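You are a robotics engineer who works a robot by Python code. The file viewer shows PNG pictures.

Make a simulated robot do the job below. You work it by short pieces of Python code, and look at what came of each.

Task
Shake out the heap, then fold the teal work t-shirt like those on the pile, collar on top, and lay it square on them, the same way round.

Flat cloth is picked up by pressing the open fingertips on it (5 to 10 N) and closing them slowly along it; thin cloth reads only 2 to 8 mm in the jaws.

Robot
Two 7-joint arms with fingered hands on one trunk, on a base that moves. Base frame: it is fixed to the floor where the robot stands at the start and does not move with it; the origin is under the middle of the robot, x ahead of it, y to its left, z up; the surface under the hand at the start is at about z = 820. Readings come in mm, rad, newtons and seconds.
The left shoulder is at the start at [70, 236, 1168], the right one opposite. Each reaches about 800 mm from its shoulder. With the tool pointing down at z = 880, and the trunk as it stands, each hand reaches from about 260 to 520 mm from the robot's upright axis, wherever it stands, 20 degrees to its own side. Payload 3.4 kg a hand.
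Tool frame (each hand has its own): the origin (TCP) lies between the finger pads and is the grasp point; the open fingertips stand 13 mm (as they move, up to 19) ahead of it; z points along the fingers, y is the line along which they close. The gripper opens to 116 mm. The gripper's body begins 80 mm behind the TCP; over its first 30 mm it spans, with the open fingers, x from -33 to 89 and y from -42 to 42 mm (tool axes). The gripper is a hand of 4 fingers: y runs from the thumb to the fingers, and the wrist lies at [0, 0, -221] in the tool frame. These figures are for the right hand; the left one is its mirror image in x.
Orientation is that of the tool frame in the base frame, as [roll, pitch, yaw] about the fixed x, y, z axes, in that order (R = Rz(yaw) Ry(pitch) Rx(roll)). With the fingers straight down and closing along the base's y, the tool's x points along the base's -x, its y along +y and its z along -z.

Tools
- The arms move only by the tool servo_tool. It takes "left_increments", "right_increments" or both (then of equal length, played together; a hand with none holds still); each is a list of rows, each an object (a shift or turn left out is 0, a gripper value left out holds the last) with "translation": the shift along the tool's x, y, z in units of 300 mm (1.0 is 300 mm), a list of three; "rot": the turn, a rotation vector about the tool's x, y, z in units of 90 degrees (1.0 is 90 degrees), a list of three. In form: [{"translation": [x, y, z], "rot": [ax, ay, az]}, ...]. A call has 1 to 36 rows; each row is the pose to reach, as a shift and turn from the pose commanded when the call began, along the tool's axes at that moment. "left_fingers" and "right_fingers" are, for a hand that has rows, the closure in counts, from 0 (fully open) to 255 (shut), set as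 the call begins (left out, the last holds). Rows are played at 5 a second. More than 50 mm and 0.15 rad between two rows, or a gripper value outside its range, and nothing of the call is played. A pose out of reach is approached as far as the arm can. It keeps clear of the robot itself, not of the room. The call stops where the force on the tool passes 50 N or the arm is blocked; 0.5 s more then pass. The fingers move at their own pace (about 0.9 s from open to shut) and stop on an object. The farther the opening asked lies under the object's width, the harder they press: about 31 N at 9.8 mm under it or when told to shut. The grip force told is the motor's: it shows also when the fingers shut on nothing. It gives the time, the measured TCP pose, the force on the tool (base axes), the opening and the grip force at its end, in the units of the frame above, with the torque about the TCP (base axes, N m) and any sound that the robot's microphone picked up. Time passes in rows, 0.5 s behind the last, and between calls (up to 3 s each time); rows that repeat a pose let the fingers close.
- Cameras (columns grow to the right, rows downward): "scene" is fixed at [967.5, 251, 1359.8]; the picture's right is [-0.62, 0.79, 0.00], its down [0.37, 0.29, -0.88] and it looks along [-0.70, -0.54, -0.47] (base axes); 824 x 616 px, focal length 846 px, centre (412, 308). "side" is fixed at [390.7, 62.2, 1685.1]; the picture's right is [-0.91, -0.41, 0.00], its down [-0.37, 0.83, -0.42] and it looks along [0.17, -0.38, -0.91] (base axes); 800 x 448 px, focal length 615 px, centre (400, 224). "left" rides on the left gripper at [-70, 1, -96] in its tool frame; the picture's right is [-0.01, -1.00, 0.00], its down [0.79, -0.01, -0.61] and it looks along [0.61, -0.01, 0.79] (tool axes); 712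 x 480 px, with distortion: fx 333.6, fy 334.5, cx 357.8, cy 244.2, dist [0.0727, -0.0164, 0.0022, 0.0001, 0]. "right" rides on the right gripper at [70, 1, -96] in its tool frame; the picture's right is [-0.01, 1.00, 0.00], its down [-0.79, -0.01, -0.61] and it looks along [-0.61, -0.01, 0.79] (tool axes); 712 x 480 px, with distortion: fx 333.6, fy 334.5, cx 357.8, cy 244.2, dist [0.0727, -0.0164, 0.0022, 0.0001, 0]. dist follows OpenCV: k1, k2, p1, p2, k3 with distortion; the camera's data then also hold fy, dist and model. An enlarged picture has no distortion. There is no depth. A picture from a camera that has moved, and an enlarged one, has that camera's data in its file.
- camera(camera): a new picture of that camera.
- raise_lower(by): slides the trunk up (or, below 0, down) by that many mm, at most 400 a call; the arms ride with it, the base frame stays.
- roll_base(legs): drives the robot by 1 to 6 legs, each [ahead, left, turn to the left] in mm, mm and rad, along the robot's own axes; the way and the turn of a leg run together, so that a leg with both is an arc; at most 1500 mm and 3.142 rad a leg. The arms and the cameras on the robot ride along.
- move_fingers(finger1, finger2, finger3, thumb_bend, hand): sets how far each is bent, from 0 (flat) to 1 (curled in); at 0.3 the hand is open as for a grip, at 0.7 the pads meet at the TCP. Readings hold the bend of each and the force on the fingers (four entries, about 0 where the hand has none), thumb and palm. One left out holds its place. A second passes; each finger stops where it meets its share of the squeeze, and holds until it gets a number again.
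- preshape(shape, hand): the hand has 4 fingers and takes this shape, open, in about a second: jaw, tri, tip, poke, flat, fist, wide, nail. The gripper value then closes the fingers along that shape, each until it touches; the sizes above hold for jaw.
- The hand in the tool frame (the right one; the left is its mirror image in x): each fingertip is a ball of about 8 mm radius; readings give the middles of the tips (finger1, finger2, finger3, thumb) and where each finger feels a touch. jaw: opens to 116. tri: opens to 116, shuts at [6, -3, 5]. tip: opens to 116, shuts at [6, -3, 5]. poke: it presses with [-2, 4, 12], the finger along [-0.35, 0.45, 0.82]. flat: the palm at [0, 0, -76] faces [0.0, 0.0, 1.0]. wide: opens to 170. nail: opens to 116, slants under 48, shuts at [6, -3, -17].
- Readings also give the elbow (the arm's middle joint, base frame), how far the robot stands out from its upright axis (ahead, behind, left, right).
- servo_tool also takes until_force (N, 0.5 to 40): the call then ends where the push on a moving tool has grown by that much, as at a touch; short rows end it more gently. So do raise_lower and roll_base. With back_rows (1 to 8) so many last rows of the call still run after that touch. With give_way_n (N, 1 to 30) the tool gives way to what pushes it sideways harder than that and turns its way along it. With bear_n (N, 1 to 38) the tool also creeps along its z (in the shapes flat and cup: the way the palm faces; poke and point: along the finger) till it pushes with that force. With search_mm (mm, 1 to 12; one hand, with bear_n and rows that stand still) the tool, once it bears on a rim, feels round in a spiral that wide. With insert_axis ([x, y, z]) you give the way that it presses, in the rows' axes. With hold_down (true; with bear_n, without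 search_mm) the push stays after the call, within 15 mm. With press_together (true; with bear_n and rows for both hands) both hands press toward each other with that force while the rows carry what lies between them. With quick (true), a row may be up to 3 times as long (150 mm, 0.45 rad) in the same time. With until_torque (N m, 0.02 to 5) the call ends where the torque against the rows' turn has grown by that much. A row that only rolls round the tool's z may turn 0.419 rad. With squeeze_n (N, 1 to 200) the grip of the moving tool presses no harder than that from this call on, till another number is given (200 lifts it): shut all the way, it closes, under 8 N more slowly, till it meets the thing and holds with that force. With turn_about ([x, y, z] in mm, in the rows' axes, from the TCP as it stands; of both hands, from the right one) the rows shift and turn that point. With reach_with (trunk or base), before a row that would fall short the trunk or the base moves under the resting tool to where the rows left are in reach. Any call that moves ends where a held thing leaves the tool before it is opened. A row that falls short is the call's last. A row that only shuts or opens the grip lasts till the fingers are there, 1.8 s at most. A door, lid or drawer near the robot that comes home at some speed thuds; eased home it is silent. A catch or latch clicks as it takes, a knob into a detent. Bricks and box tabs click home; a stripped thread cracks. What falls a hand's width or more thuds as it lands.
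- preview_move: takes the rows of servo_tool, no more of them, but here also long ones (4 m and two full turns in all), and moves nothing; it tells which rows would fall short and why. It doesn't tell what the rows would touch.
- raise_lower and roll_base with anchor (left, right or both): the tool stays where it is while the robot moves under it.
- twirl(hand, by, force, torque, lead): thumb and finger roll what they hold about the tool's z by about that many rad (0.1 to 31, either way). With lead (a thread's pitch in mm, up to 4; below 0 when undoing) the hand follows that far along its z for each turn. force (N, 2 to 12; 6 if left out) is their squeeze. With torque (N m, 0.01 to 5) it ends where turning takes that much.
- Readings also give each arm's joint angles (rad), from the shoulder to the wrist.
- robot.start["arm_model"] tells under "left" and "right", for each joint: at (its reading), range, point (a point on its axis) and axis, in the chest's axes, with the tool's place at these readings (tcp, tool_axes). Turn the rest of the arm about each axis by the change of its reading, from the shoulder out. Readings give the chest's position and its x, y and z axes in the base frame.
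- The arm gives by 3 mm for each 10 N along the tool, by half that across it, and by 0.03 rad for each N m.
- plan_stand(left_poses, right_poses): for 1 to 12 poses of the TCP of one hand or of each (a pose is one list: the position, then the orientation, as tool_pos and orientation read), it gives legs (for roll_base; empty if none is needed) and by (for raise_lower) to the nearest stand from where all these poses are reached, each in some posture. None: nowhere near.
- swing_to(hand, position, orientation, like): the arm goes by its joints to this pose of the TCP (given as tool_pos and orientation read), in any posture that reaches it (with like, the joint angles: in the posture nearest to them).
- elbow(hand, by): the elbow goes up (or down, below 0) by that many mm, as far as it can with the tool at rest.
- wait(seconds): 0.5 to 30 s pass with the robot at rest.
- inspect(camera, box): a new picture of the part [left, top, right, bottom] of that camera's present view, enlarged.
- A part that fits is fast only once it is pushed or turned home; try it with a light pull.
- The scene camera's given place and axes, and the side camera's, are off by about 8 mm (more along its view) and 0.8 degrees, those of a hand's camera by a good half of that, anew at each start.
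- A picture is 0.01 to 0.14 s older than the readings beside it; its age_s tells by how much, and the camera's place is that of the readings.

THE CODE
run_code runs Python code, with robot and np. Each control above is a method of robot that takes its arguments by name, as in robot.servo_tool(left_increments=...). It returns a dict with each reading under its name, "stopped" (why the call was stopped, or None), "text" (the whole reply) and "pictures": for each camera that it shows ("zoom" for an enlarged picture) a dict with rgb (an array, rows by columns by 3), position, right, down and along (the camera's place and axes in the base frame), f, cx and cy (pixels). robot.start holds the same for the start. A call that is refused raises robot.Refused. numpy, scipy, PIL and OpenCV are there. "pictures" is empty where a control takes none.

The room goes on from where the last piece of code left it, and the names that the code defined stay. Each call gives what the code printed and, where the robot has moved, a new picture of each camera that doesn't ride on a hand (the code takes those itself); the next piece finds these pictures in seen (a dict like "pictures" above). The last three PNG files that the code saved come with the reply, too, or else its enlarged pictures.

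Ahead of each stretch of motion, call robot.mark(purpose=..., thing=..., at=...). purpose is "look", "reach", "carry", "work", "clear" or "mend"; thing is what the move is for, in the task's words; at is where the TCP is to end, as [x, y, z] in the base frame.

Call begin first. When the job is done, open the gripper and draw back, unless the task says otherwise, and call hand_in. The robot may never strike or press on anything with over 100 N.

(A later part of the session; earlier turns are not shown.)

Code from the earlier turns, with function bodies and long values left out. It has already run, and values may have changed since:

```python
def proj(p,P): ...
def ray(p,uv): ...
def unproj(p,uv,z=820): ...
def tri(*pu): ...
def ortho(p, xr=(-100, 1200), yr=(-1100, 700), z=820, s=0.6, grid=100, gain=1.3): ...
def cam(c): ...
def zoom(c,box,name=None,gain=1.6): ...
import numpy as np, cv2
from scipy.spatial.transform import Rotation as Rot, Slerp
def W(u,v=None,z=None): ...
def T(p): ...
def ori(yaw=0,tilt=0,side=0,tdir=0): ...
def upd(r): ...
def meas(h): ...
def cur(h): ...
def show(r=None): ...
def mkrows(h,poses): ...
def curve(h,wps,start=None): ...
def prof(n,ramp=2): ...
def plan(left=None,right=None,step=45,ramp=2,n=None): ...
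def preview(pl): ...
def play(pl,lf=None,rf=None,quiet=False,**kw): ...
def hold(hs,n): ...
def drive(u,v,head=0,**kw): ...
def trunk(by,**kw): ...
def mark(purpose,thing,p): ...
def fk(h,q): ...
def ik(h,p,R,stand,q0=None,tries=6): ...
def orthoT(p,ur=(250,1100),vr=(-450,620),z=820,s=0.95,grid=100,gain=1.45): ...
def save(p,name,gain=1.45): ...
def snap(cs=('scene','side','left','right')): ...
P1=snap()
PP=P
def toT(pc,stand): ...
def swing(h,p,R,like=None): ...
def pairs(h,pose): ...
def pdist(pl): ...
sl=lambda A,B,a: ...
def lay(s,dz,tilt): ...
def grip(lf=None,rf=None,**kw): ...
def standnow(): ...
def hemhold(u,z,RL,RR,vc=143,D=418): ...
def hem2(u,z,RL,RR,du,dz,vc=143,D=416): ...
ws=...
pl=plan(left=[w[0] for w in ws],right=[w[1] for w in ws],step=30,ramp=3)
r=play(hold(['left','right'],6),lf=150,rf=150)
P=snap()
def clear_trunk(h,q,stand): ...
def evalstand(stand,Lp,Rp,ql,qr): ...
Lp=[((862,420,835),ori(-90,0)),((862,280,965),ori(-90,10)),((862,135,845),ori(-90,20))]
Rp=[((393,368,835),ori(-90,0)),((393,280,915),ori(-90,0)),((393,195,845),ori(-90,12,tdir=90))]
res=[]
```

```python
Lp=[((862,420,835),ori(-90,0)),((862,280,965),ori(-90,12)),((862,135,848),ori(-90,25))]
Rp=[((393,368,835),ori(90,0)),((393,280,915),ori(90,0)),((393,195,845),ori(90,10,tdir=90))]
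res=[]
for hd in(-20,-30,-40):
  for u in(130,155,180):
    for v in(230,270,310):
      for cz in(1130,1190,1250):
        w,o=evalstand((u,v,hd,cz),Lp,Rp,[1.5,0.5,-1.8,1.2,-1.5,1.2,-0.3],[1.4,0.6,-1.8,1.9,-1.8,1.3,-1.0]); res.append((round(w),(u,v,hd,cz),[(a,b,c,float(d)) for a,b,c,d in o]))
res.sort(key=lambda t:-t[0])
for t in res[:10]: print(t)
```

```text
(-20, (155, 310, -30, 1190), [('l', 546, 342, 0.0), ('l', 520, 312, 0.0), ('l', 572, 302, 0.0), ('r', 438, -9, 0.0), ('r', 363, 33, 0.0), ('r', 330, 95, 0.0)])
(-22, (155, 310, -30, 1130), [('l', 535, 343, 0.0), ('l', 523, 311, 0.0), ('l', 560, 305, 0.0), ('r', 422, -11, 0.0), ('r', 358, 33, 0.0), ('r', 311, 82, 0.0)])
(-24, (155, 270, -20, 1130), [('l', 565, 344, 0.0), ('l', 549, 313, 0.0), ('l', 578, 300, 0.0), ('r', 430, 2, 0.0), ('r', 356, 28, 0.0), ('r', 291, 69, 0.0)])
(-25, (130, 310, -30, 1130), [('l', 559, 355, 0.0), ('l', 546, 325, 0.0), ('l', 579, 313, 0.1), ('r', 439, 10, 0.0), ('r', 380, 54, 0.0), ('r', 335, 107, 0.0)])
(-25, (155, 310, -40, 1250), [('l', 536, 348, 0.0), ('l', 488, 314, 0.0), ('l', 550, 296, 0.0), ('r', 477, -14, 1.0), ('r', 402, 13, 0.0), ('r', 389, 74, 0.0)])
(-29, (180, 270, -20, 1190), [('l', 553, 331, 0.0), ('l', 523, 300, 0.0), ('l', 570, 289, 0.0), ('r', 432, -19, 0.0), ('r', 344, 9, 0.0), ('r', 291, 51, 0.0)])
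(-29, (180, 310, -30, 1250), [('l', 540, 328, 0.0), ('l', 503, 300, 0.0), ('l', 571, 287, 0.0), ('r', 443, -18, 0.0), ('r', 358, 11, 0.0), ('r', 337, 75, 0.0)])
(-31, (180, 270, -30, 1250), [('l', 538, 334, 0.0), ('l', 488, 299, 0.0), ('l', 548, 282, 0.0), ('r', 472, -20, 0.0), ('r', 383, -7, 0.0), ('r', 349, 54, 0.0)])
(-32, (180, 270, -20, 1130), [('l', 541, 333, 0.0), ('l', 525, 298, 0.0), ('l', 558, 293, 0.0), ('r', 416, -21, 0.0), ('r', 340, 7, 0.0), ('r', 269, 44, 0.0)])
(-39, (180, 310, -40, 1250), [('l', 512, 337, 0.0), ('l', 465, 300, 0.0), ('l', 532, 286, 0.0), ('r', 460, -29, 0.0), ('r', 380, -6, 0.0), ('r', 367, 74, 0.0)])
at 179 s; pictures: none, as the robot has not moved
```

```python
Lp=[((862,420,835),ori(-90,0)),((862,362,945),ori(-90,5)),((862,135+140,848),ori(-90,10))]
Rp=[((396,368,835),ori(90,0)),((396,345,900),ori(90,0)),((396,195+140,845),ori(90,10,tdir=90))]
res=[]
for hd in(-20,-30,-40):
  for u in(110,130,150):
    for v in(290,320,350,380):
      for cz in(1100,1170,1240):
        w,o=evalstand((u,v,hd,cz),Lp,Rp,[1.5,0.5,-1.8,1.2,-1.5,1.2,-0.3],[1.4,0.6,-1.8,1.9,-1.8,1.3,-1.0]); res.append((round(w),(u,v,hd,cz),[(a,b,c,float(d)) for a,b,c,d in o]))
res.sort(key=lambda t:-t[0])
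for t in res[:12]: print(t)
print('side table leg',T(unproj(P['side'],(661,174),0)).round())
zr=zoom('right',[380,330,520,450],'a.png',2.2)
```

```text
(10, (130, 380, -40, 1100), [('l', 535, 354, 0.0), ('l', 532, 340, 0.0), ('l', 544, 334, 0.0), ('r', 420, 19, 0.0), ('r', 408, 39, 0.0), ('r', 389, 56, 0.0)])
(3, (150, 350, -30, 1100), [('l', 542, 342, 0.0), ('l', 540, 328, 0.0), ('l', 552, 321, 0.0), ('r', 398, 16, 0.0), ('r', 380, 25, 0.0), ('r', 354, 37, 0.0)])
(2, (130, 380, -40, 1170), [('l', 545, 354, 0.0), ('l', 528, 341, 0.0), ('l', 553, 333, 0.0), ('r', 434, 24, 0.0), ('r', 410, 38, 0.0), ('r', 402, 69, 0.0)])
(1, (150, 380, -40, 1170), [('l', 525, 344, 0.0), ('l', 510, 331, 0.0), ('l', 536, 323, 0.0), ('r', 418, 11, 0.0), ('r', 393, 23, 0.0), ('r', 385, 55, 0.0)])
(0, (150, 380, -40, 1240), [('l', 545, 341, 0.0), ('l', 515, 331, 0.0), ('l', 553, 320, 0.0), ('r', 441, 9, 0.0), ('r', 408, 25, 0.0), ('r', 410, 56, 0.0)])
(-1, (150, 380, -40, 1100), [('l', 515, 344, 0.0), ('l', 514, 330, 0.0), ('l', 527, 324, 0.0), ('r', 404, 9, 0.0), ('r', 391, 24, 0.0), ('r', 372, 42, 0.0)])
(-3, (130, 320, -30, 1100), [('l', 558, 354, 0.0), ('l', 551, 339, 0.0), ('l', 558, 330, 0.0), ('r', 432, 17, 0.0), ('r', 414, 29, 0.0), ('r', 387, 43, 0.0)])
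(-4, (130, 350, -40, 1170), [('l', 540, 356, 0.0), ('l', 520, 342, 0.0), ('l', 540, 331, 0.0), ('r', 449, 6, 0.0), ('r', 424, 18, 0.0), ('r', 414, 50, 0.0)])
(-5, (130, 350, -40, 1240), [('l', 559, 353, 0.0), ('l', 525, 343, 0.0), ('l', 558, 328, 0.0), ('r', 472, 8, 0.0), ('r', 438, 15, 0.0), ('r', 438, 50, 0.0)])
(-6, (150, 350, -30, 1170), [('l', 553, 341, 0.0), ('l', 536, 329, 0.0), ('l', 561, 320, 0.0), ('r', 410, 13, 0.0), ('r', 383, 26, 0.0), ('r', 369, 53, 0.0)])
(-7, (150, 320, -30, 1170), [('l', 548, 345, 0.0), ('l', 528, 330, 0.0), ('l', 548, 319, 0.0), ('r', 430, 2, 0.0), ('r', 402, 10, 0.0), ('r', 385, 37, 0.0)])
(-7, (110, 380, -40, 1100), [('l', 554, 365, 0.0), ('l', 551, 350, 0.0), ('l', 562, 344, 0.0), ('r', 438, 39, 0.0), ('r', 426, 54, 0.0), ('r', 408, 73, 0.0)])
side table leg [  477. -1032.     0.]
at 179 s; pictures: a.png
```

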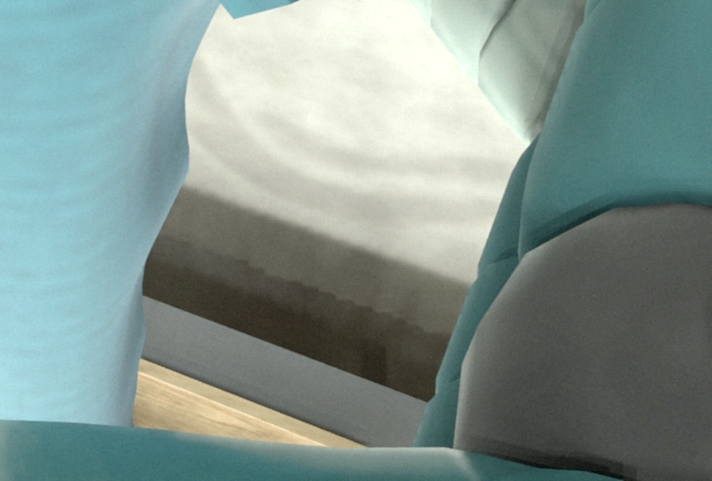

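```python
print(T(P['right']['position']).round(),T(P['left']['position']).round())
orthoT(P['right'],(-300,900),(-600,1300),z=0,s=0.5,grid=100,gain=1.5).save('a.png')
orthoT(PP['right'],(-100,900),(-1400,300),z=0,s=0.6,grid=100,gain=1.5).save('b.png')
orthoT(P1['right'],(-100,900),(-1400,300),z=0,s=0.6,grid=100,gain=1.5).save('c.png')
```

```text
[ 324. -144.  939.] [426. 434. 929.]
at 179 s; pictures: a.png, b.png, c.png
```

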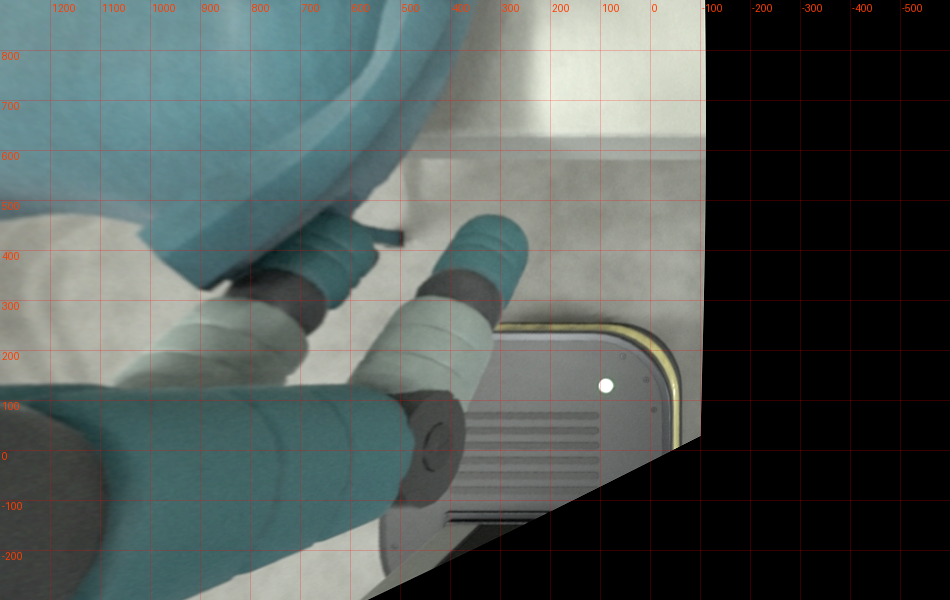

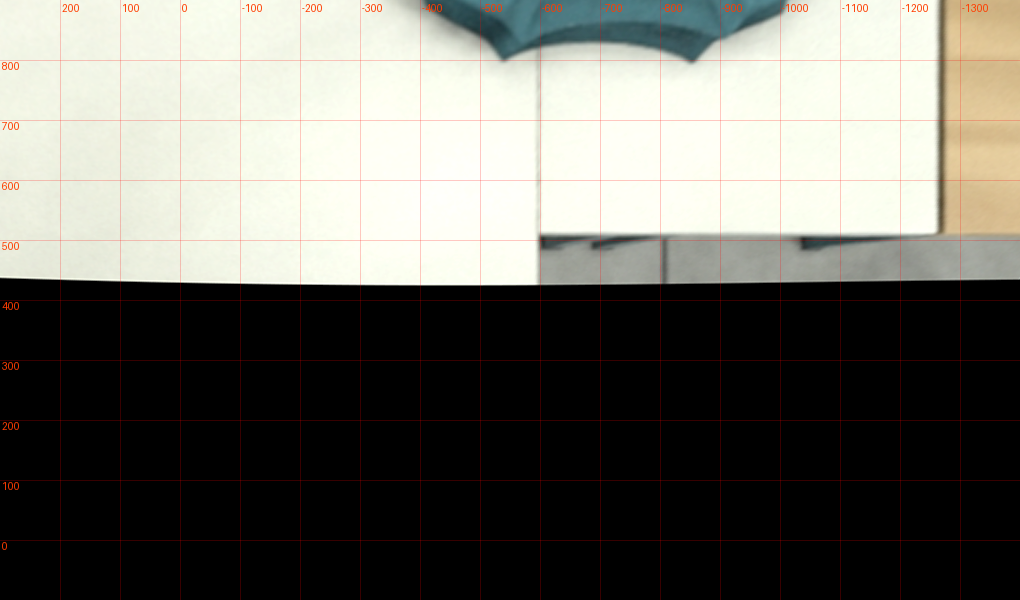

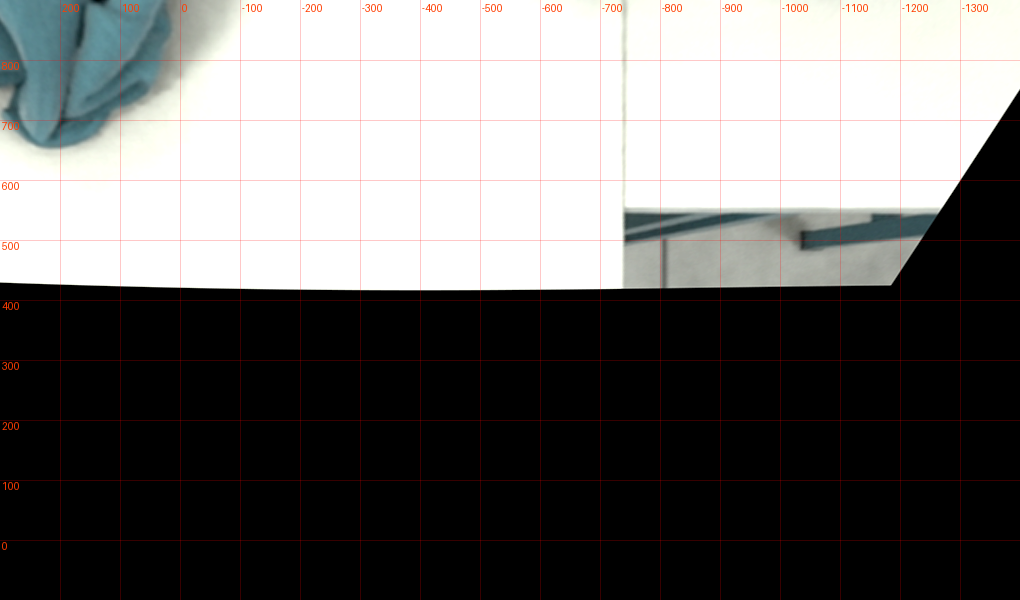

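```python
Lp=[((858,420,835),ori(-90,0)),((858,285,940),ori(-90,10)),((858,174,848),ori(-90,22))]
Rp=[((398,370,835),ori(90,0)),((398,285,890),ori(90,0)),((398,222,845),ori(90,0))]
res=[]
for hd in(-28,-35,-42):
  for u in(125,140,155):
    for v in(310,335,360):
      for cz in(1080,1130):
        w,o=evalstand((u,v,hd,cz),Lp,Rp,[1.5,0.5,-1.8,1.2,-1.5,1.2,-0.3],[1.4,0.6,-1.8,1.9,-1.8,1.3,-1.0]); res.append((round(w),(u,v,hd,cz),[(a,b,c,float(d)) for a,b,c,d in o]))
res.sort(key=lambda t:-t[0])
for t in res[:8]: print(t)
def pose6(p,R): return [float(x) for x in np.r_[W(p),R.as_euler('xyz')]]
r=robot.plan_stand(left_poses=[pose6(*a) for a in Lp],right_poses=[pose6(*a) for a in Rp]); print(r['text'])
```

```text
(-3, (140, 310, -28, 1080), [('l', 548, 348, 0.0), ('l', 549, 320, 0.0), ('l', 558, 310, 0.0), ('r', 428, 10, 0.0), ('r', 374, 50, 0.0), ('r', 340, 79, 0.0)])
(-3, (140, 360, -35, 1080), [('l', 531, 346, 0.0), ('l', 542, 322, 0.0), ('l', 558, 315, 0.0), ('r', 412, 16, 0.0), ('r', 369, 67, 0.0), ('r', 347, 101, 0.0)])
(-4, (140, 335, -35, 1130), [('l', 532, 349, 0.0), ('l', 527, 322, 0.0), ('l', 547, 311, 0.0), ('r', 434, 5, 0.0), ('r', 380, 50, 0.0), ('r', 360, 88, 0.0)])
(-5, (155, 335, -28, 1080), [('l', 537, 338, 0.0), ('l', 545, 313, 0.0), ('l', 560, 307, 0.0), ('r', 400, 11, 0.0), ('r', 347, 47, 0.0), ('r', 316, 78, 0.0)])
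(-5, (125, 335, -35, 1130), [('l', 547, 356, 0.0), ('l', 540, 329, 0.0), ('l', 559, 318, 0.0), ('r', 443, 17, 1.1), ('r', 393, 63, 0.0), ('r', 374, 101, 0.0)])
(-5, (155, 360, -35, 1130), [('l', 522, 338, 0.0), ('l', 524, 316, 0.0), ('l', 551, 308, 0.0), ('r', 406, 4, 0.0), ('r', 356, 54, 0.0), ('r', 337, 90, 0.0)])
(-7, (140, 310, -28, 1130), [('l', 553, 348, 0.0), ('l', 544, 321, 0.0), ('l', 562, 309, 0.0), ('r', 434, 13, 0.0), ('r', 374, 52, 0.0), ('r', 347, 81, 0.0)])
(-7, (140, 360, -35, 1130), [('l', 537, 346, 0.0), ('l', 537, 323, 0.0), ('l', 562, 315, 0.0), ('r', 418, 18, 0.0), ('r', 369, 65, 0.0), ('r', 351, 100, 0.0)])
legs: None
by: None
at 179 s; pictures: scene, side
```

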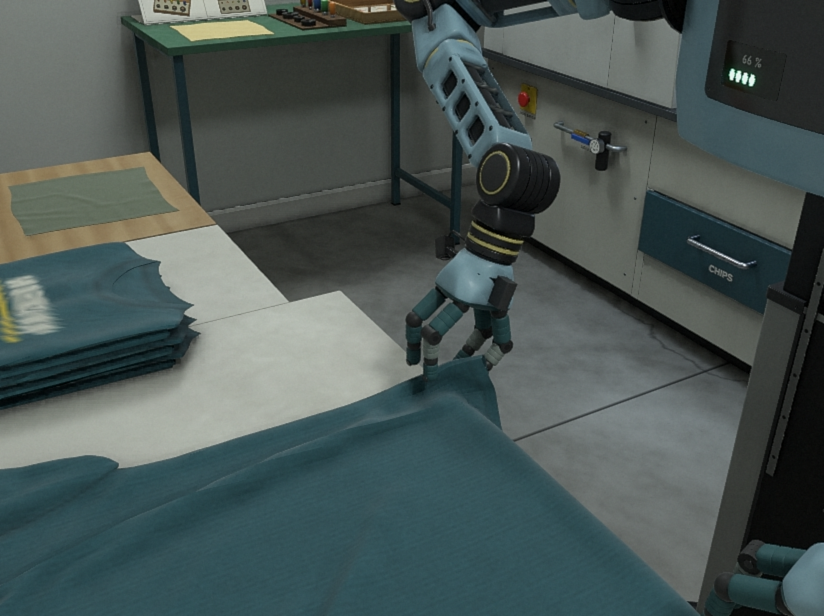

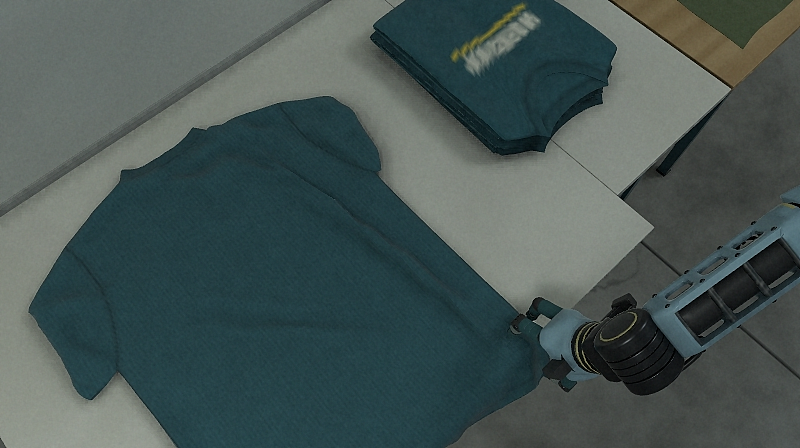

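```python
def carry_back(p,R,new,now=None):
    now=now or standnow(); dth=now[2]-new[2]; Rz=Rot.from_euler('z',dth,degrees=True)
    q=Rz.apply(np.array(p,float)-[new[0],new[1],new[3]])+[now[0],now[1],now[3]]
    return q,Rz*R
new=(140,340,-34,1130)
Lpre=carry_back((835,415,940),ori(-90,0),new); Rpre=carry_back((425,280,940),ori(90,0),new)
print(Lpre[0].round(),Rpre[0].round())
RLn=cur('left')[1]; RRn=cur('right')[1]
pl=plan(left=[((366,392,870),RLn),((400,440,970),sl(RLn,Lpre[1],0.4)),Lpre],right=[((328,-88,850),RRn),((335,-70,950),sl(RRn,Rpre[1],0.15)),((370,80,1050),sl(RRn,Rpre[1],0.6)),Rpre],step=38)
r=preview(pl)
```

```text
[ 574.  598. 1068.] [ 311.  256. 1068.]
23 rows; right hand would fall short: row 2, 3, 4, 5, 6, 7, 8, 9, 10, 11, 12, 13, 14, 15, 16, 17, 18, 19, 20, 21, 22, 23 (row 2: joint 5 at its end (1 is at the shoulder); short by 13.0 mm and 0.017 rad; another posture of the arm reaches the last pose; with reach_with the robot looks for a place from which the rows are in reach)
left fingertips at the last pose, as now bent (base frame): [[774.0, 361.0, 1065.0], [737.0, 353.0, 1064.0], [749.0, 290.0, 1064.0], [787.0, 298.0, 1064.0]]
right fingertips at the last pose, as now bent (base frame): [[411.0, 87.0, 1064.0], [374.0, 80.0, 1064.0], [362.0, 143.0, 1062.0], [399.0, 150.0, 1063.0]]
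at 179 s; pictures: scene, side
```

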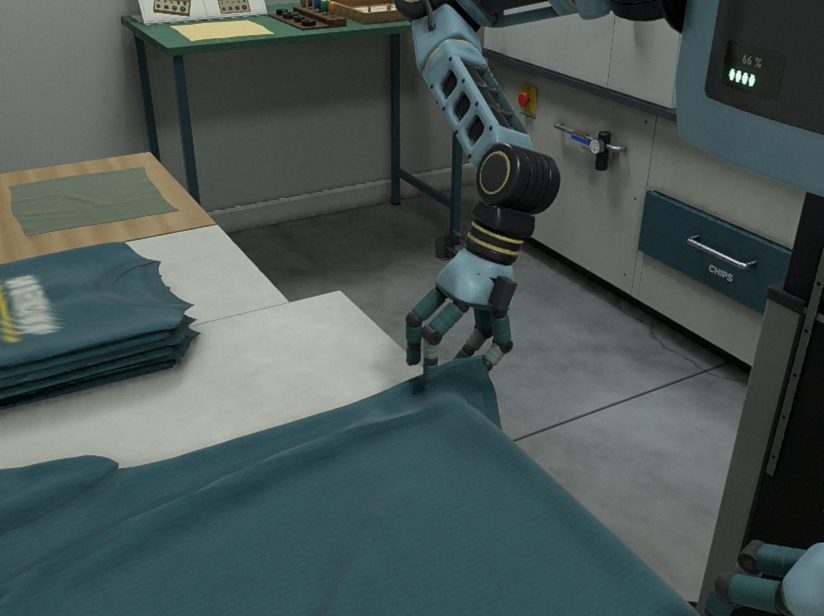

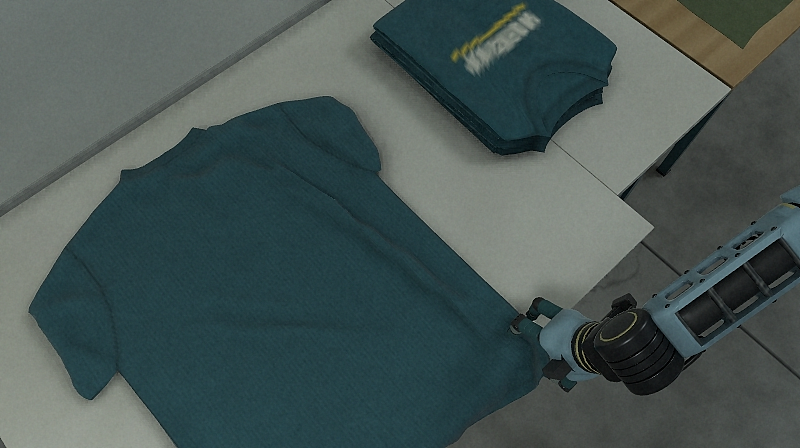

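```python
R1=ori(0,4); R2=ori(10,-8)
pl=plan(left=[((366,392,870),RLn),((400,440,970),sl(RLn,Lpre[1],0.4)),Lpre],right=[((332,-90,854),R1),((335,-75,950),R2),((380,80,1050),sl(R2,Rpre[1],0.55)),Rpre],step=38)
r=preview(pl)
if 'every row' in r['text']:
    mark('reach','teal t-shirt left side',(400,370,835))
    r=play(pl,lf=155,rf=155)
    P=snap(); orthoT(P['side']).save('a.png'); save(P['left'],'b.png',1.4); save(P['right'],'c.png',1.4)
```

```text
25 rows; every row is in reach
left fingertips at the last pose, as now bent (base frame): [[774.0, 361.0, 1065.0], [737.0, 353.0, 1064.0], [749.0, 290.0, 1064.0], [787.0, 298.0, 1064.0]]
right fingertips at the last pose, as now bent (base frame): [[411.0, 87.0, 1064.0], [374.0, 80.0, 1064.0], [362.0, 143.0, 1062.0], [399.0, 150.0, 1063.0]]
t 185.2 stop None base [ 42. 146.] 0.2 chest z 1258.0
  left [ 574.4  598.2 1067.9] z [-0. -0. -1.] y [-0.56  0.83 -0.  ] F [2.4 2.9 1.1] w 45.8 g 0.0 ff [0.0, 0.0, 0.0, 0.0, 0.0, 0.0] 
     q [ 1.52  1.06 -1.39  1.2  -1.64  1.7  -0.84] elb [ 268.  607. 1256.]
  right [ 310.8  257.6 1067.9] z [ 0. -0. -1.] y [ 0.56 -0.83  0.  ] F [1.8 1.6 2.1] w 46.2 g 0.1 ff [0.1, 0.1, 0.1, 0.0, 0.1, 0.1] 
     q [ 1.67 -0.08 -1.53  1.82 -1.47  1.58 -0.26] elb [ 381.  -40. 1286.]
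at 185 s; pictures: scene, side, a.png, b.png, c.png
```

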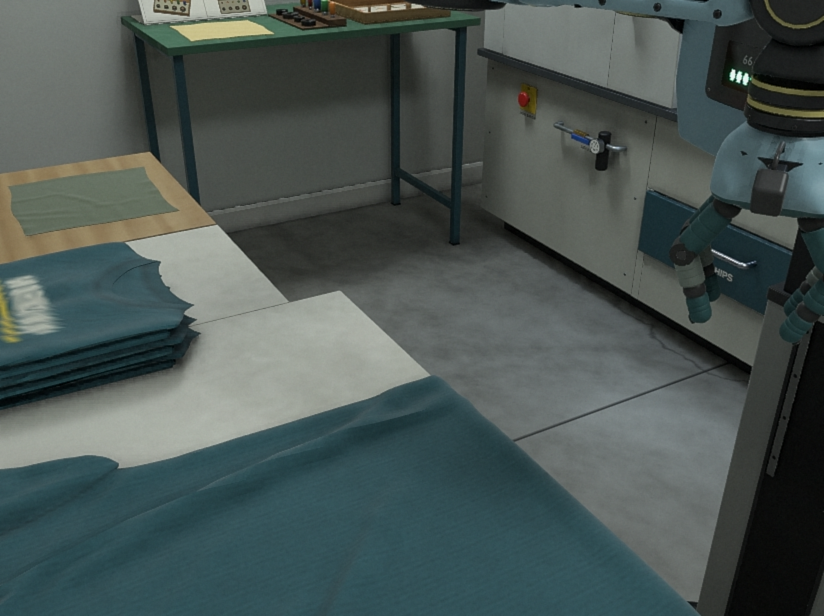

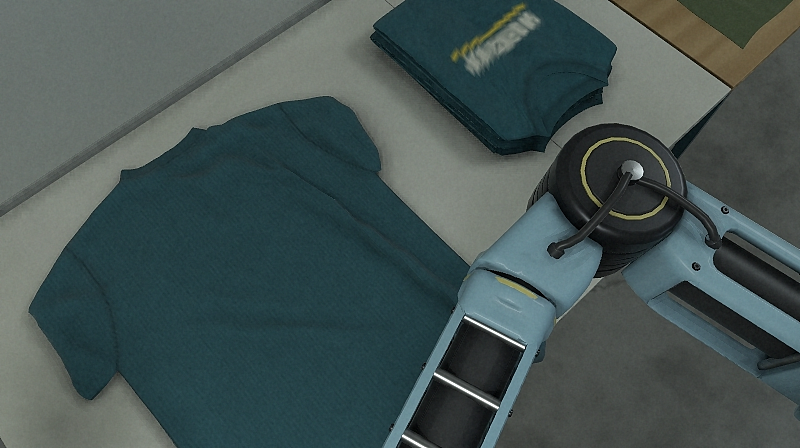

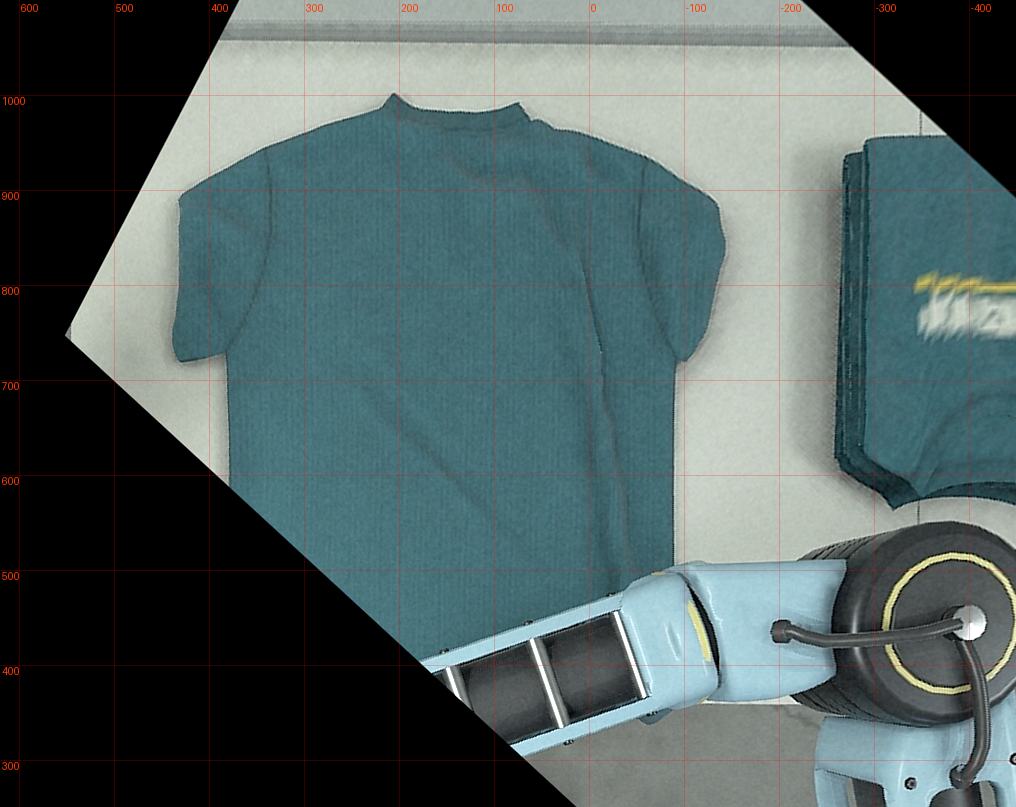

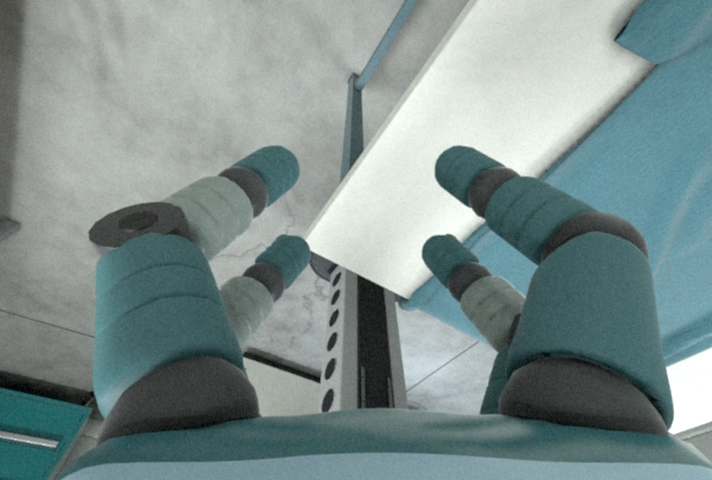

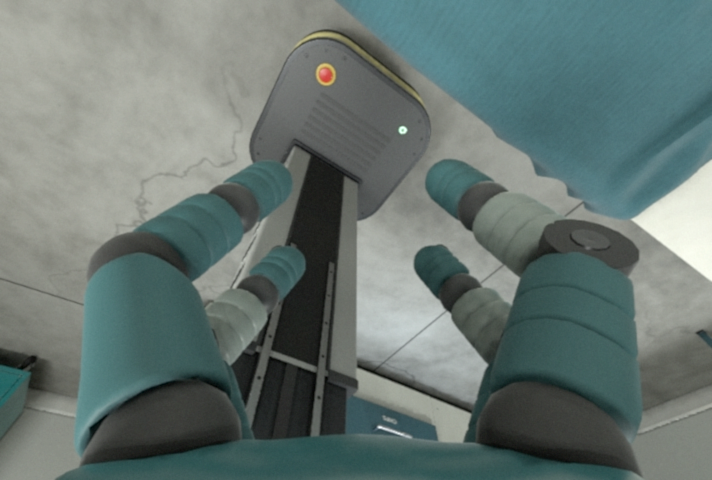

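```python
r=drive(140,338,-34)
r=trunk(-125)
P=snap(); orthoT(P['side']).save('a.png'); save(P['left'],'b.png',1.4); save(P['right'],'c.png',1.4)
```

```text
t 187.4 stop None base [140. 338.] -33.8 chest z 1258.0
  left [ 833.2  413.2 1070.2] z [-0. -0. -1.] y [ 0.  1. -0.] F [4.2 1.3 0.7] w 45.8 g 0.0 ff [0.0, 0.1, 0.0, 0.0, 0.0, 0.0] 
     q [ 1.53  1.06 -1.39  1.21 -1.64  1.7  -0.84] elb [ 587.  593. 1256.]
  right [ 424.1  278.7 1068. ] z [-0. -0. -1.] y [-0. -1.  0.] F [ 3.8 -0.2  1.4] w 46.2 g 0.1 ff [0.0, 0.0, 0.0, 0.0, 0.0, 0.1] 
     q [ 1.67 -0.08 -1.53  1.83 -1.47  1.58 -0.26] elb [ 316.   -6. 1286.]
t 189.6 stop None base [140. 338.] -33.8 chest z 1134.5
  left [834.3 414.6 944.6] z [-0. -0. -1.] y [ 0.  1. -0.] F [4.9 1.4 1.1] w 45.8 g 0.1 ff [0.0, 0.0, 0.0, 0.0, 0.0, 0.0] 
     q [ 1.52  1.06 -1.38  1.2  -1.65  1.7  -0.84] elb [ 587.  593. 1132.]
  right [425.4 279.7 943. ] z [-0. -0. -1.] y [-0. -1.  0.] F [ 4.1 -0.2  1.8] w 46.2 g 0.0 ff [0.1, 0.0, 0.1, 0.0, 0.1, 0.0] 
     q [ 1.66 -0.08 -1.53  1.83 -1.48  1.58 -0.26] elb [ 316.   -6. 1161.]
at 190 s; pictures: scene, side, a.png, b.png, c.png
```

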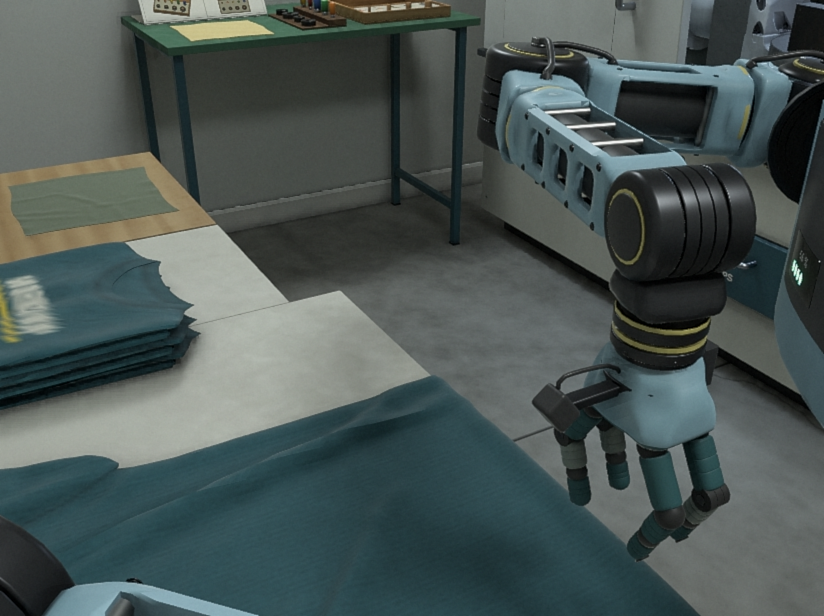

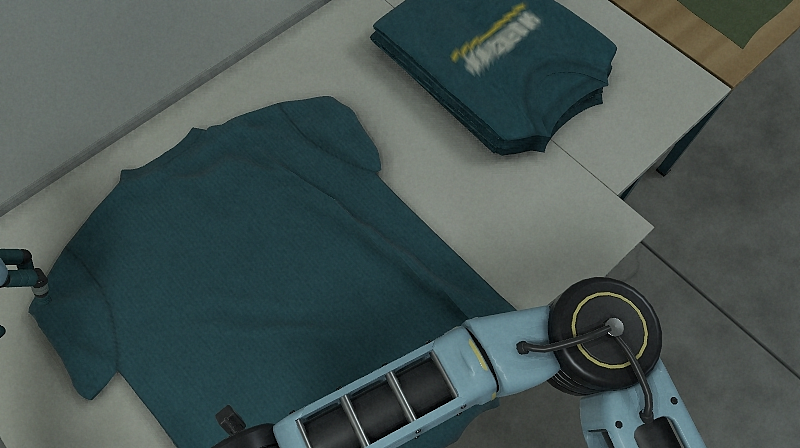

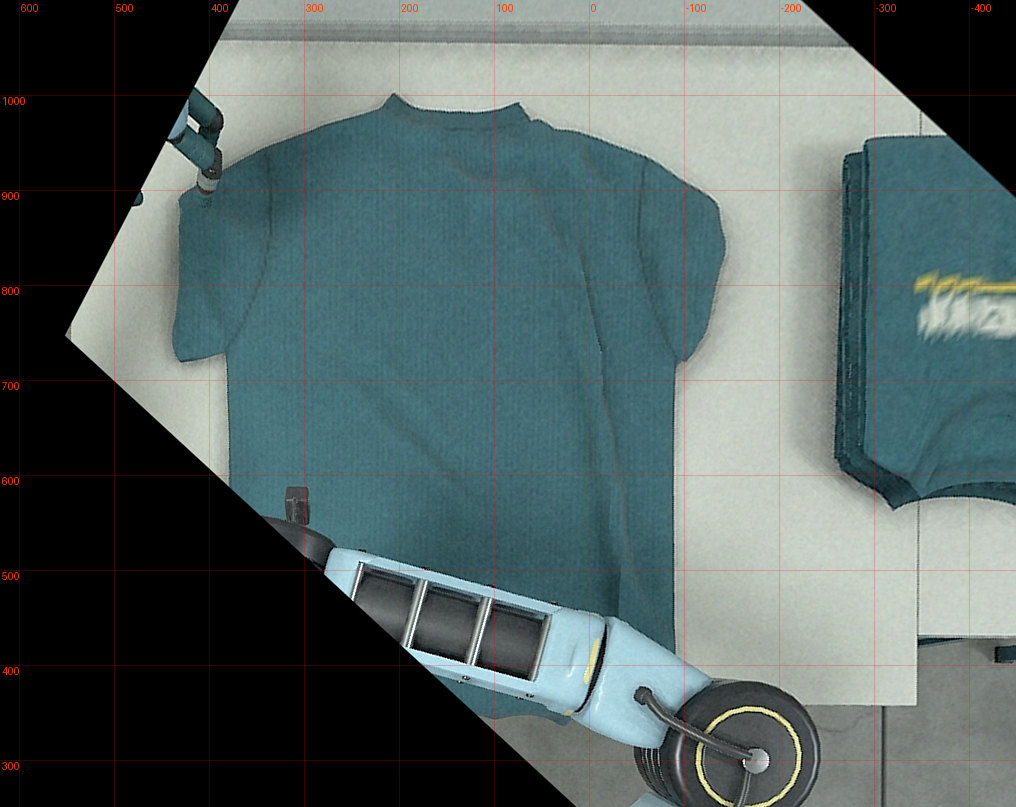

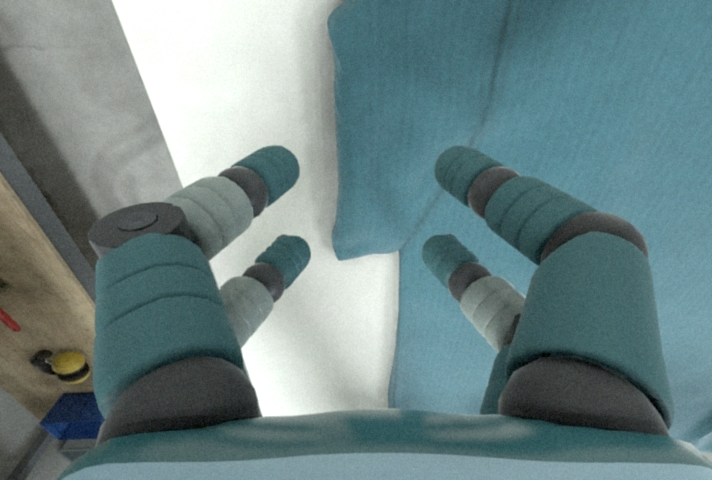

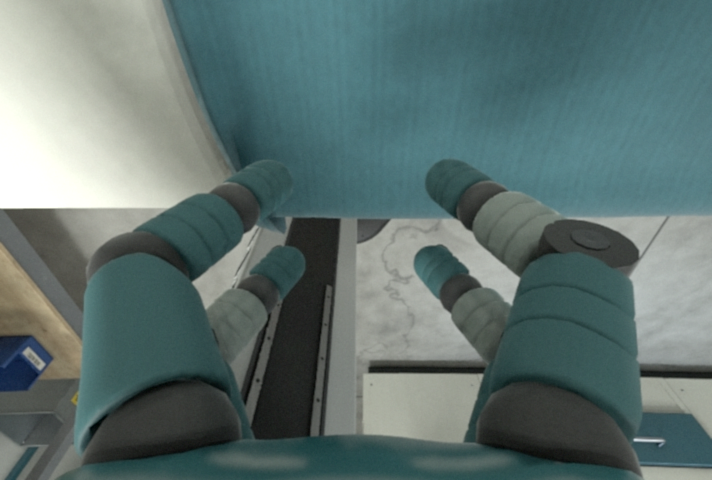

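```python
pL,pR=P['left'],P['right']
for n,uv,z in[('sleeve top',(329,17),830),('sleeve mid',(337,150),830),('sleeve bot',(338,260),830),('armpit',(399,251),824),('seam',(391,400),824)]: print('L',n,T(unproj(pL,uv,z)).round())
for n,uv,z in[('seam0',(163,0),826),('seam1',(197,90),828),('seam2',(236,168),830),('table edge',(100,208),820)]: print('R',n,T(unproj(pR,uv,z)).round())
for n,uv,z in[('sleeve top',(29,311),830),('sleeve bot',(88,399),830),('armpit L',(118,371),824),('armpit R',(377,174),824),('N L',(123,170),828),('N R',(194,128),828)]: print('S',n,T(unproj(P['side'],uv,z)).round())
zr=zoom('right',[130,60,380,250],'a.png',1.6)
```

```text
L sleeve top [888. 430. 830.]
L sleeve mid [818. 428. 830.]
L sleeve bot [725. 430. 830.]
L armpit [730. 379. 824.]
L seam [494. 370. 824.]
R seam0 [488. 376. 826.]
R seam1 [447. 372. 828.]
R seam2 [400. 361. 830.]
R table edge [364. 470. 820.]
S sleeve top [884. 429. 830.]
S sleeve bot [718. 431. 830.]
S armpit L [726. 382. 824.]
S armpit R [716. -91. 824.]
S N L [994. 204. 828.]
S N R [983.  75. 828.]
at 190 s; pictures: a.png
```

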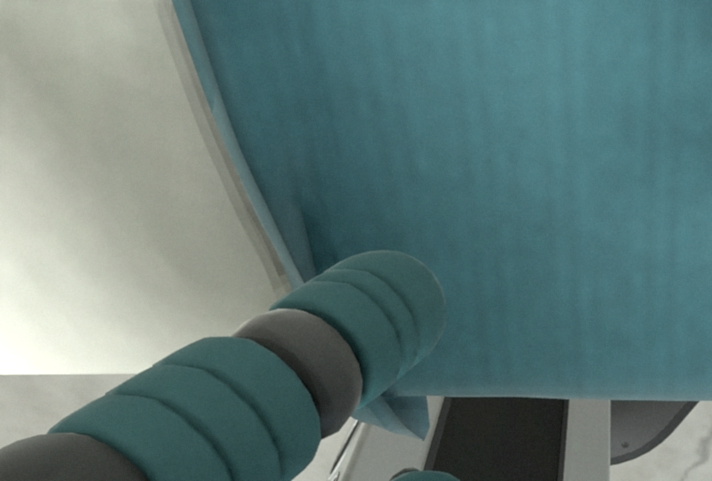

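```python
OL,OR=ori(-90,0),ori(90,0)
plA=plan(left=[((858,423,890),OL),((858,423,850),OL)],right=[((400,362,890),OR),((398,364,850),OR)],step=30)
def arc(u,v0,v1,h,z0,z1,R0,R1,n,du=0):
    out=[]
    for a in prof(n,2):
        th=np.pi*a; v=(v0+v1)/2+(v0-v1)/2*np.cos(th); z=z0+(z1-z0)*a+h*np.sin(th)
        out.append((W(u+du*np.sin(th),v,z),sl(R0,R1,a)))
    return out
plB={'left':arc(858,401,164,100,838,848,OL,ori(-90,24),16),'right':arc(398,342,223,48,836,846,OR,OR,16)}
r=preview({h:plA[h]+plB[h] for h in plA})
```

```text
23 rows; every row is in reach
left fingertips at the last pose, as now bent (base frame): [[884.0, -164.0, 850.0], [851.0, -151.0, 836.0], [828.0, -208.0, 835.0], [860.0, -221.0, 850.0]]
right fingertips at the last pose, as now bent (base frame): [[459.0, 14.0, 841.0], [425.0, 29.0, 840.0], [448.0, 85.0, 841.0], [483.0, 71.0, 842.0]]
at 190 s; pictures: scene, side
```

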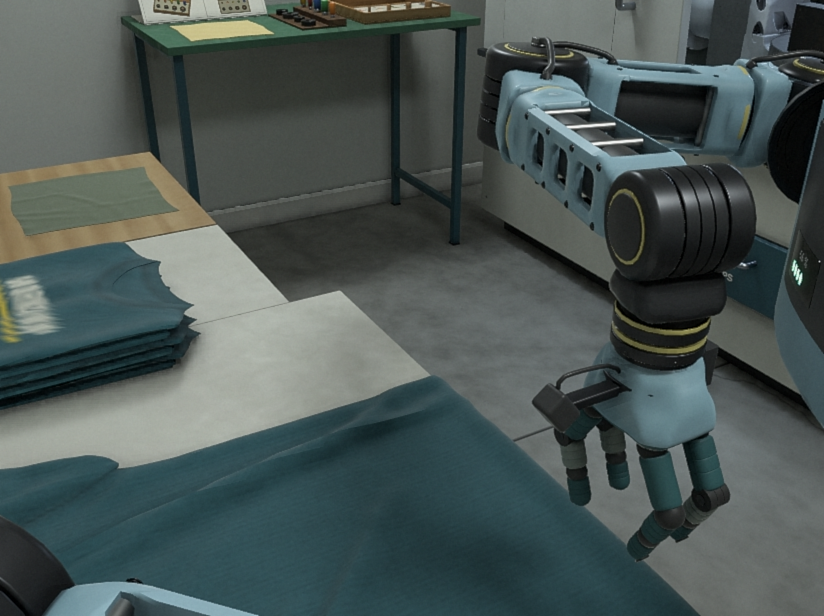

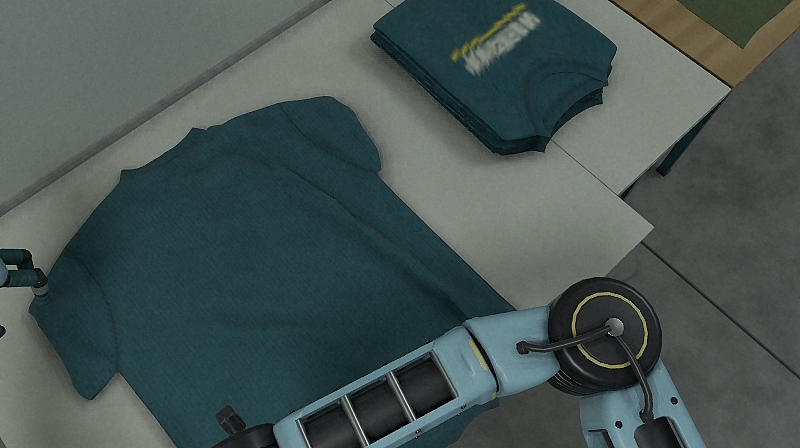

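```python
mark('reach','teal t-shirt left side',(858,423,835))
plA=plan(left=[((858,423,890),OL),((858,423,840),OL)],right=[((400,362,890),OR),((398,364,839),OR)],step=28)
r=play(plA,quiet=True)
r=play(hold(['left','right'],4),bear_n=5)
P=snap(); save(P['left'],'b.png',1.6); save(P['right'],'c.png',1.6)
```

```text
t 192.8 stop None base [140. 338.] -33.8 chest z 1134.5
  left [858.6 422.8 837.6] z [-0. -0. -1.] y [ 0.  1. -0.] F [4.5 1.5 2.8] w 45.6 g 0.0 ff [0.0, 0.1, 0.0, 0.1, 0.1, 0.0] 
     q [ 1.33  0.97 -1.41  0.99 -1.66  1.46 -0.97] elb [ 592.  571. 1096.]
  right [397.7 364.3 837.2] z [-0. -0. -1.] y [-0. -1.  0.] F [ 3.  -0.1  1.9] w 46.2 g 0.1 ff [0.0, 0.0, 0.0, 0.0, 0.0, 0.0] 
     q [ 1.54 -0.37 -1.78  1.69 -1.63  1.38 -0.09] elb [ 338.   71. 1120.]
at 193 s; pictures: scene, side, b.png, c.png
```

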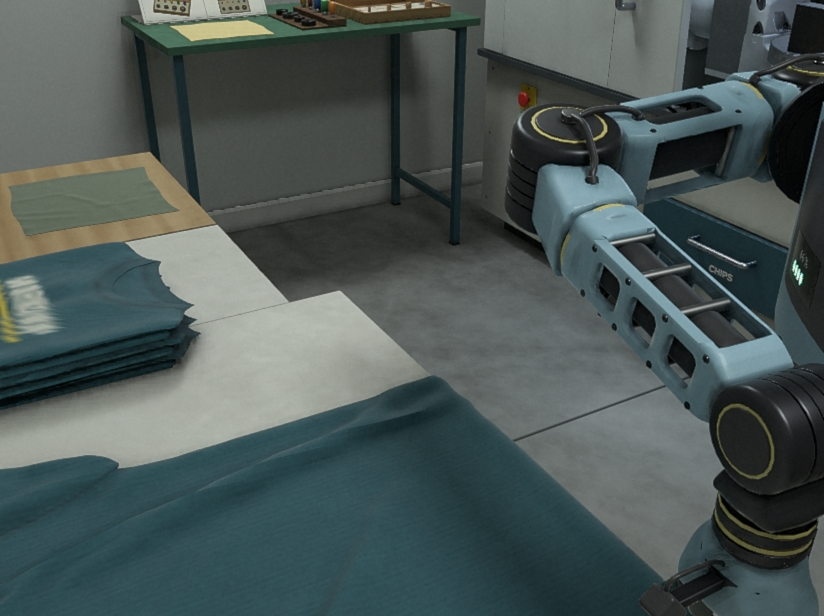

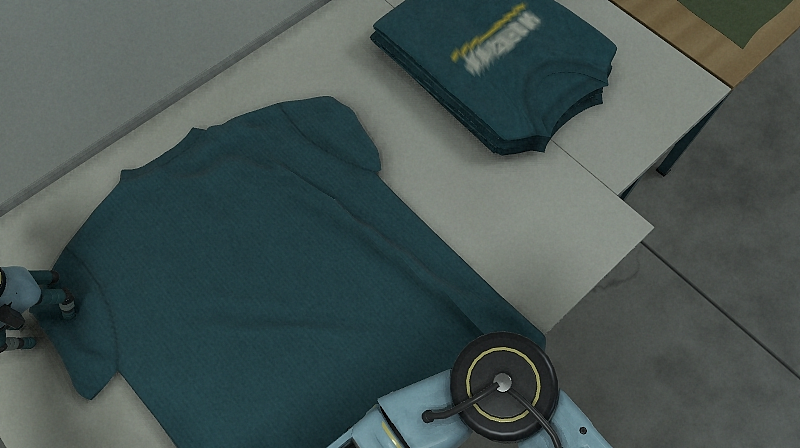

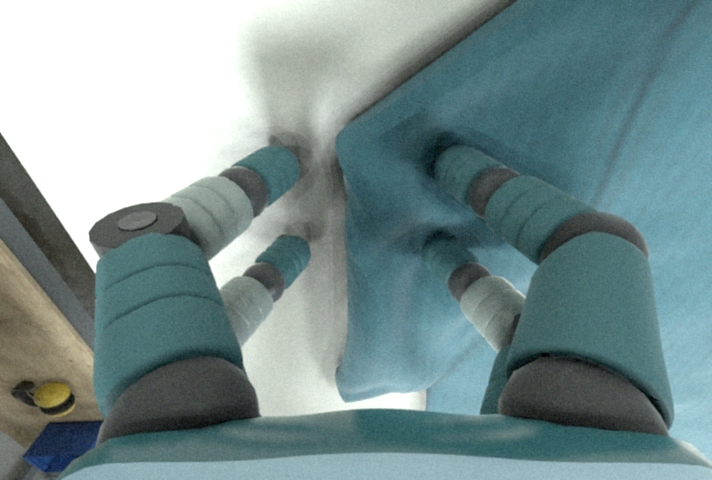

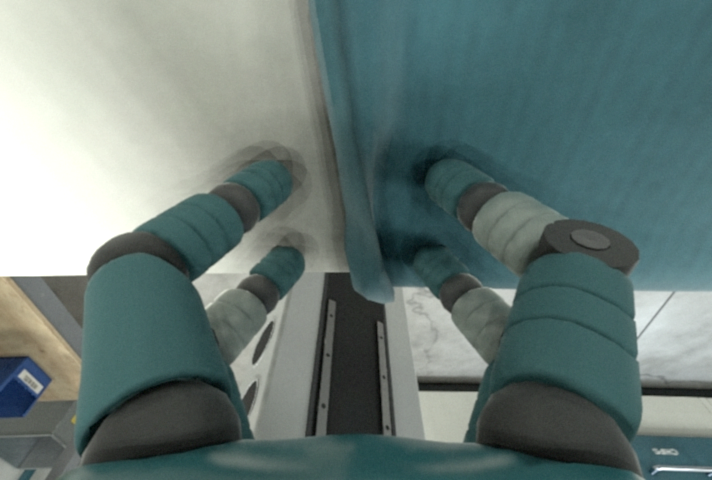

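```python
r=play(plan(left=[((858,423,834),OL)],right=[((398,364,833.5),OR)],n=1,ramp=0))
zl_,zr_=T(meas('left')[0])[2],T(meas('right')[0])[2]
sh=np.r_[np.linspace(2.5,21,8),21,21]
pl={'left':[(cur('left')[0]+W(0,-s,0),OL) for s in sh],'right':[(cur('right')[0]+W(0,-s,0),OR) for s in sh]}
r=play(pl,lf=255,rf=255,bear_n=6)
P=snap(); save(P['left'],'b.png',1.6); save(P['right'],'c.png',1.6)
```

```text
t 193.6 stop None base [140. 338.] -33.8 chest z 1134.6
  left [857.5 422.5 835.7] z [ 0. -0. -1.] y [-0.  1. -0.] F [6.  0.7 7.9] w 46.0 g 0.1 ff [0.0, 0.0, 0.0, 0.1, 0.0, 0.1] 
     q [ 1.32  0.97 -1.41  0.99 -1.66  1.45 -0.96] elb [ 592.  572. 1096.]
  right [397.9 363.9 835.2] z [ 0.  0. -1.] y [-0. -1. -0.] F [ 3.2 -0.1  6.1] w 46.2 g 0.1 ff [0.1, 0.0, 0.0, 0.1, 0.1, 0.0] 
     q [ 1.53 -0.37 -1.79  1.69 -1.64  1.37 -0.09] elb [ 339.   70. 1119.]
t 196.3 stop None base [140. 338.] -33.8 chest z 1134.4
  left [856.9 401.8 837.1] z [-0.  0. -1.] y [0. 1. 0.] F [4.5 1.9 6.2] w 0.0 g 31.0 ff [0.1, 0.0, 0.0, 0.1, 0.0, 0.0] 
     q [ 1.34  0.92 -1.41  0.96 -1.67  1.47 -0.94] elb [ 595.  557. 1095.]
  right [398.2 342.5 834.4] z [ 0.  0. -1.] y [ 0. -1. -0.] F [3.7 0.6 4.4] w 2.3 g 30.9 ff [0.0, 0.0, 0.0, 0.1, 0.0, 0.0] 
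     q [ 1.54 -0.3  -1.8   1.75 -1.64  1.36 -0.1 ] elb [ 335.   50. 1121.]
at 197 s; pictures: scene, side, b.png, c.png
```

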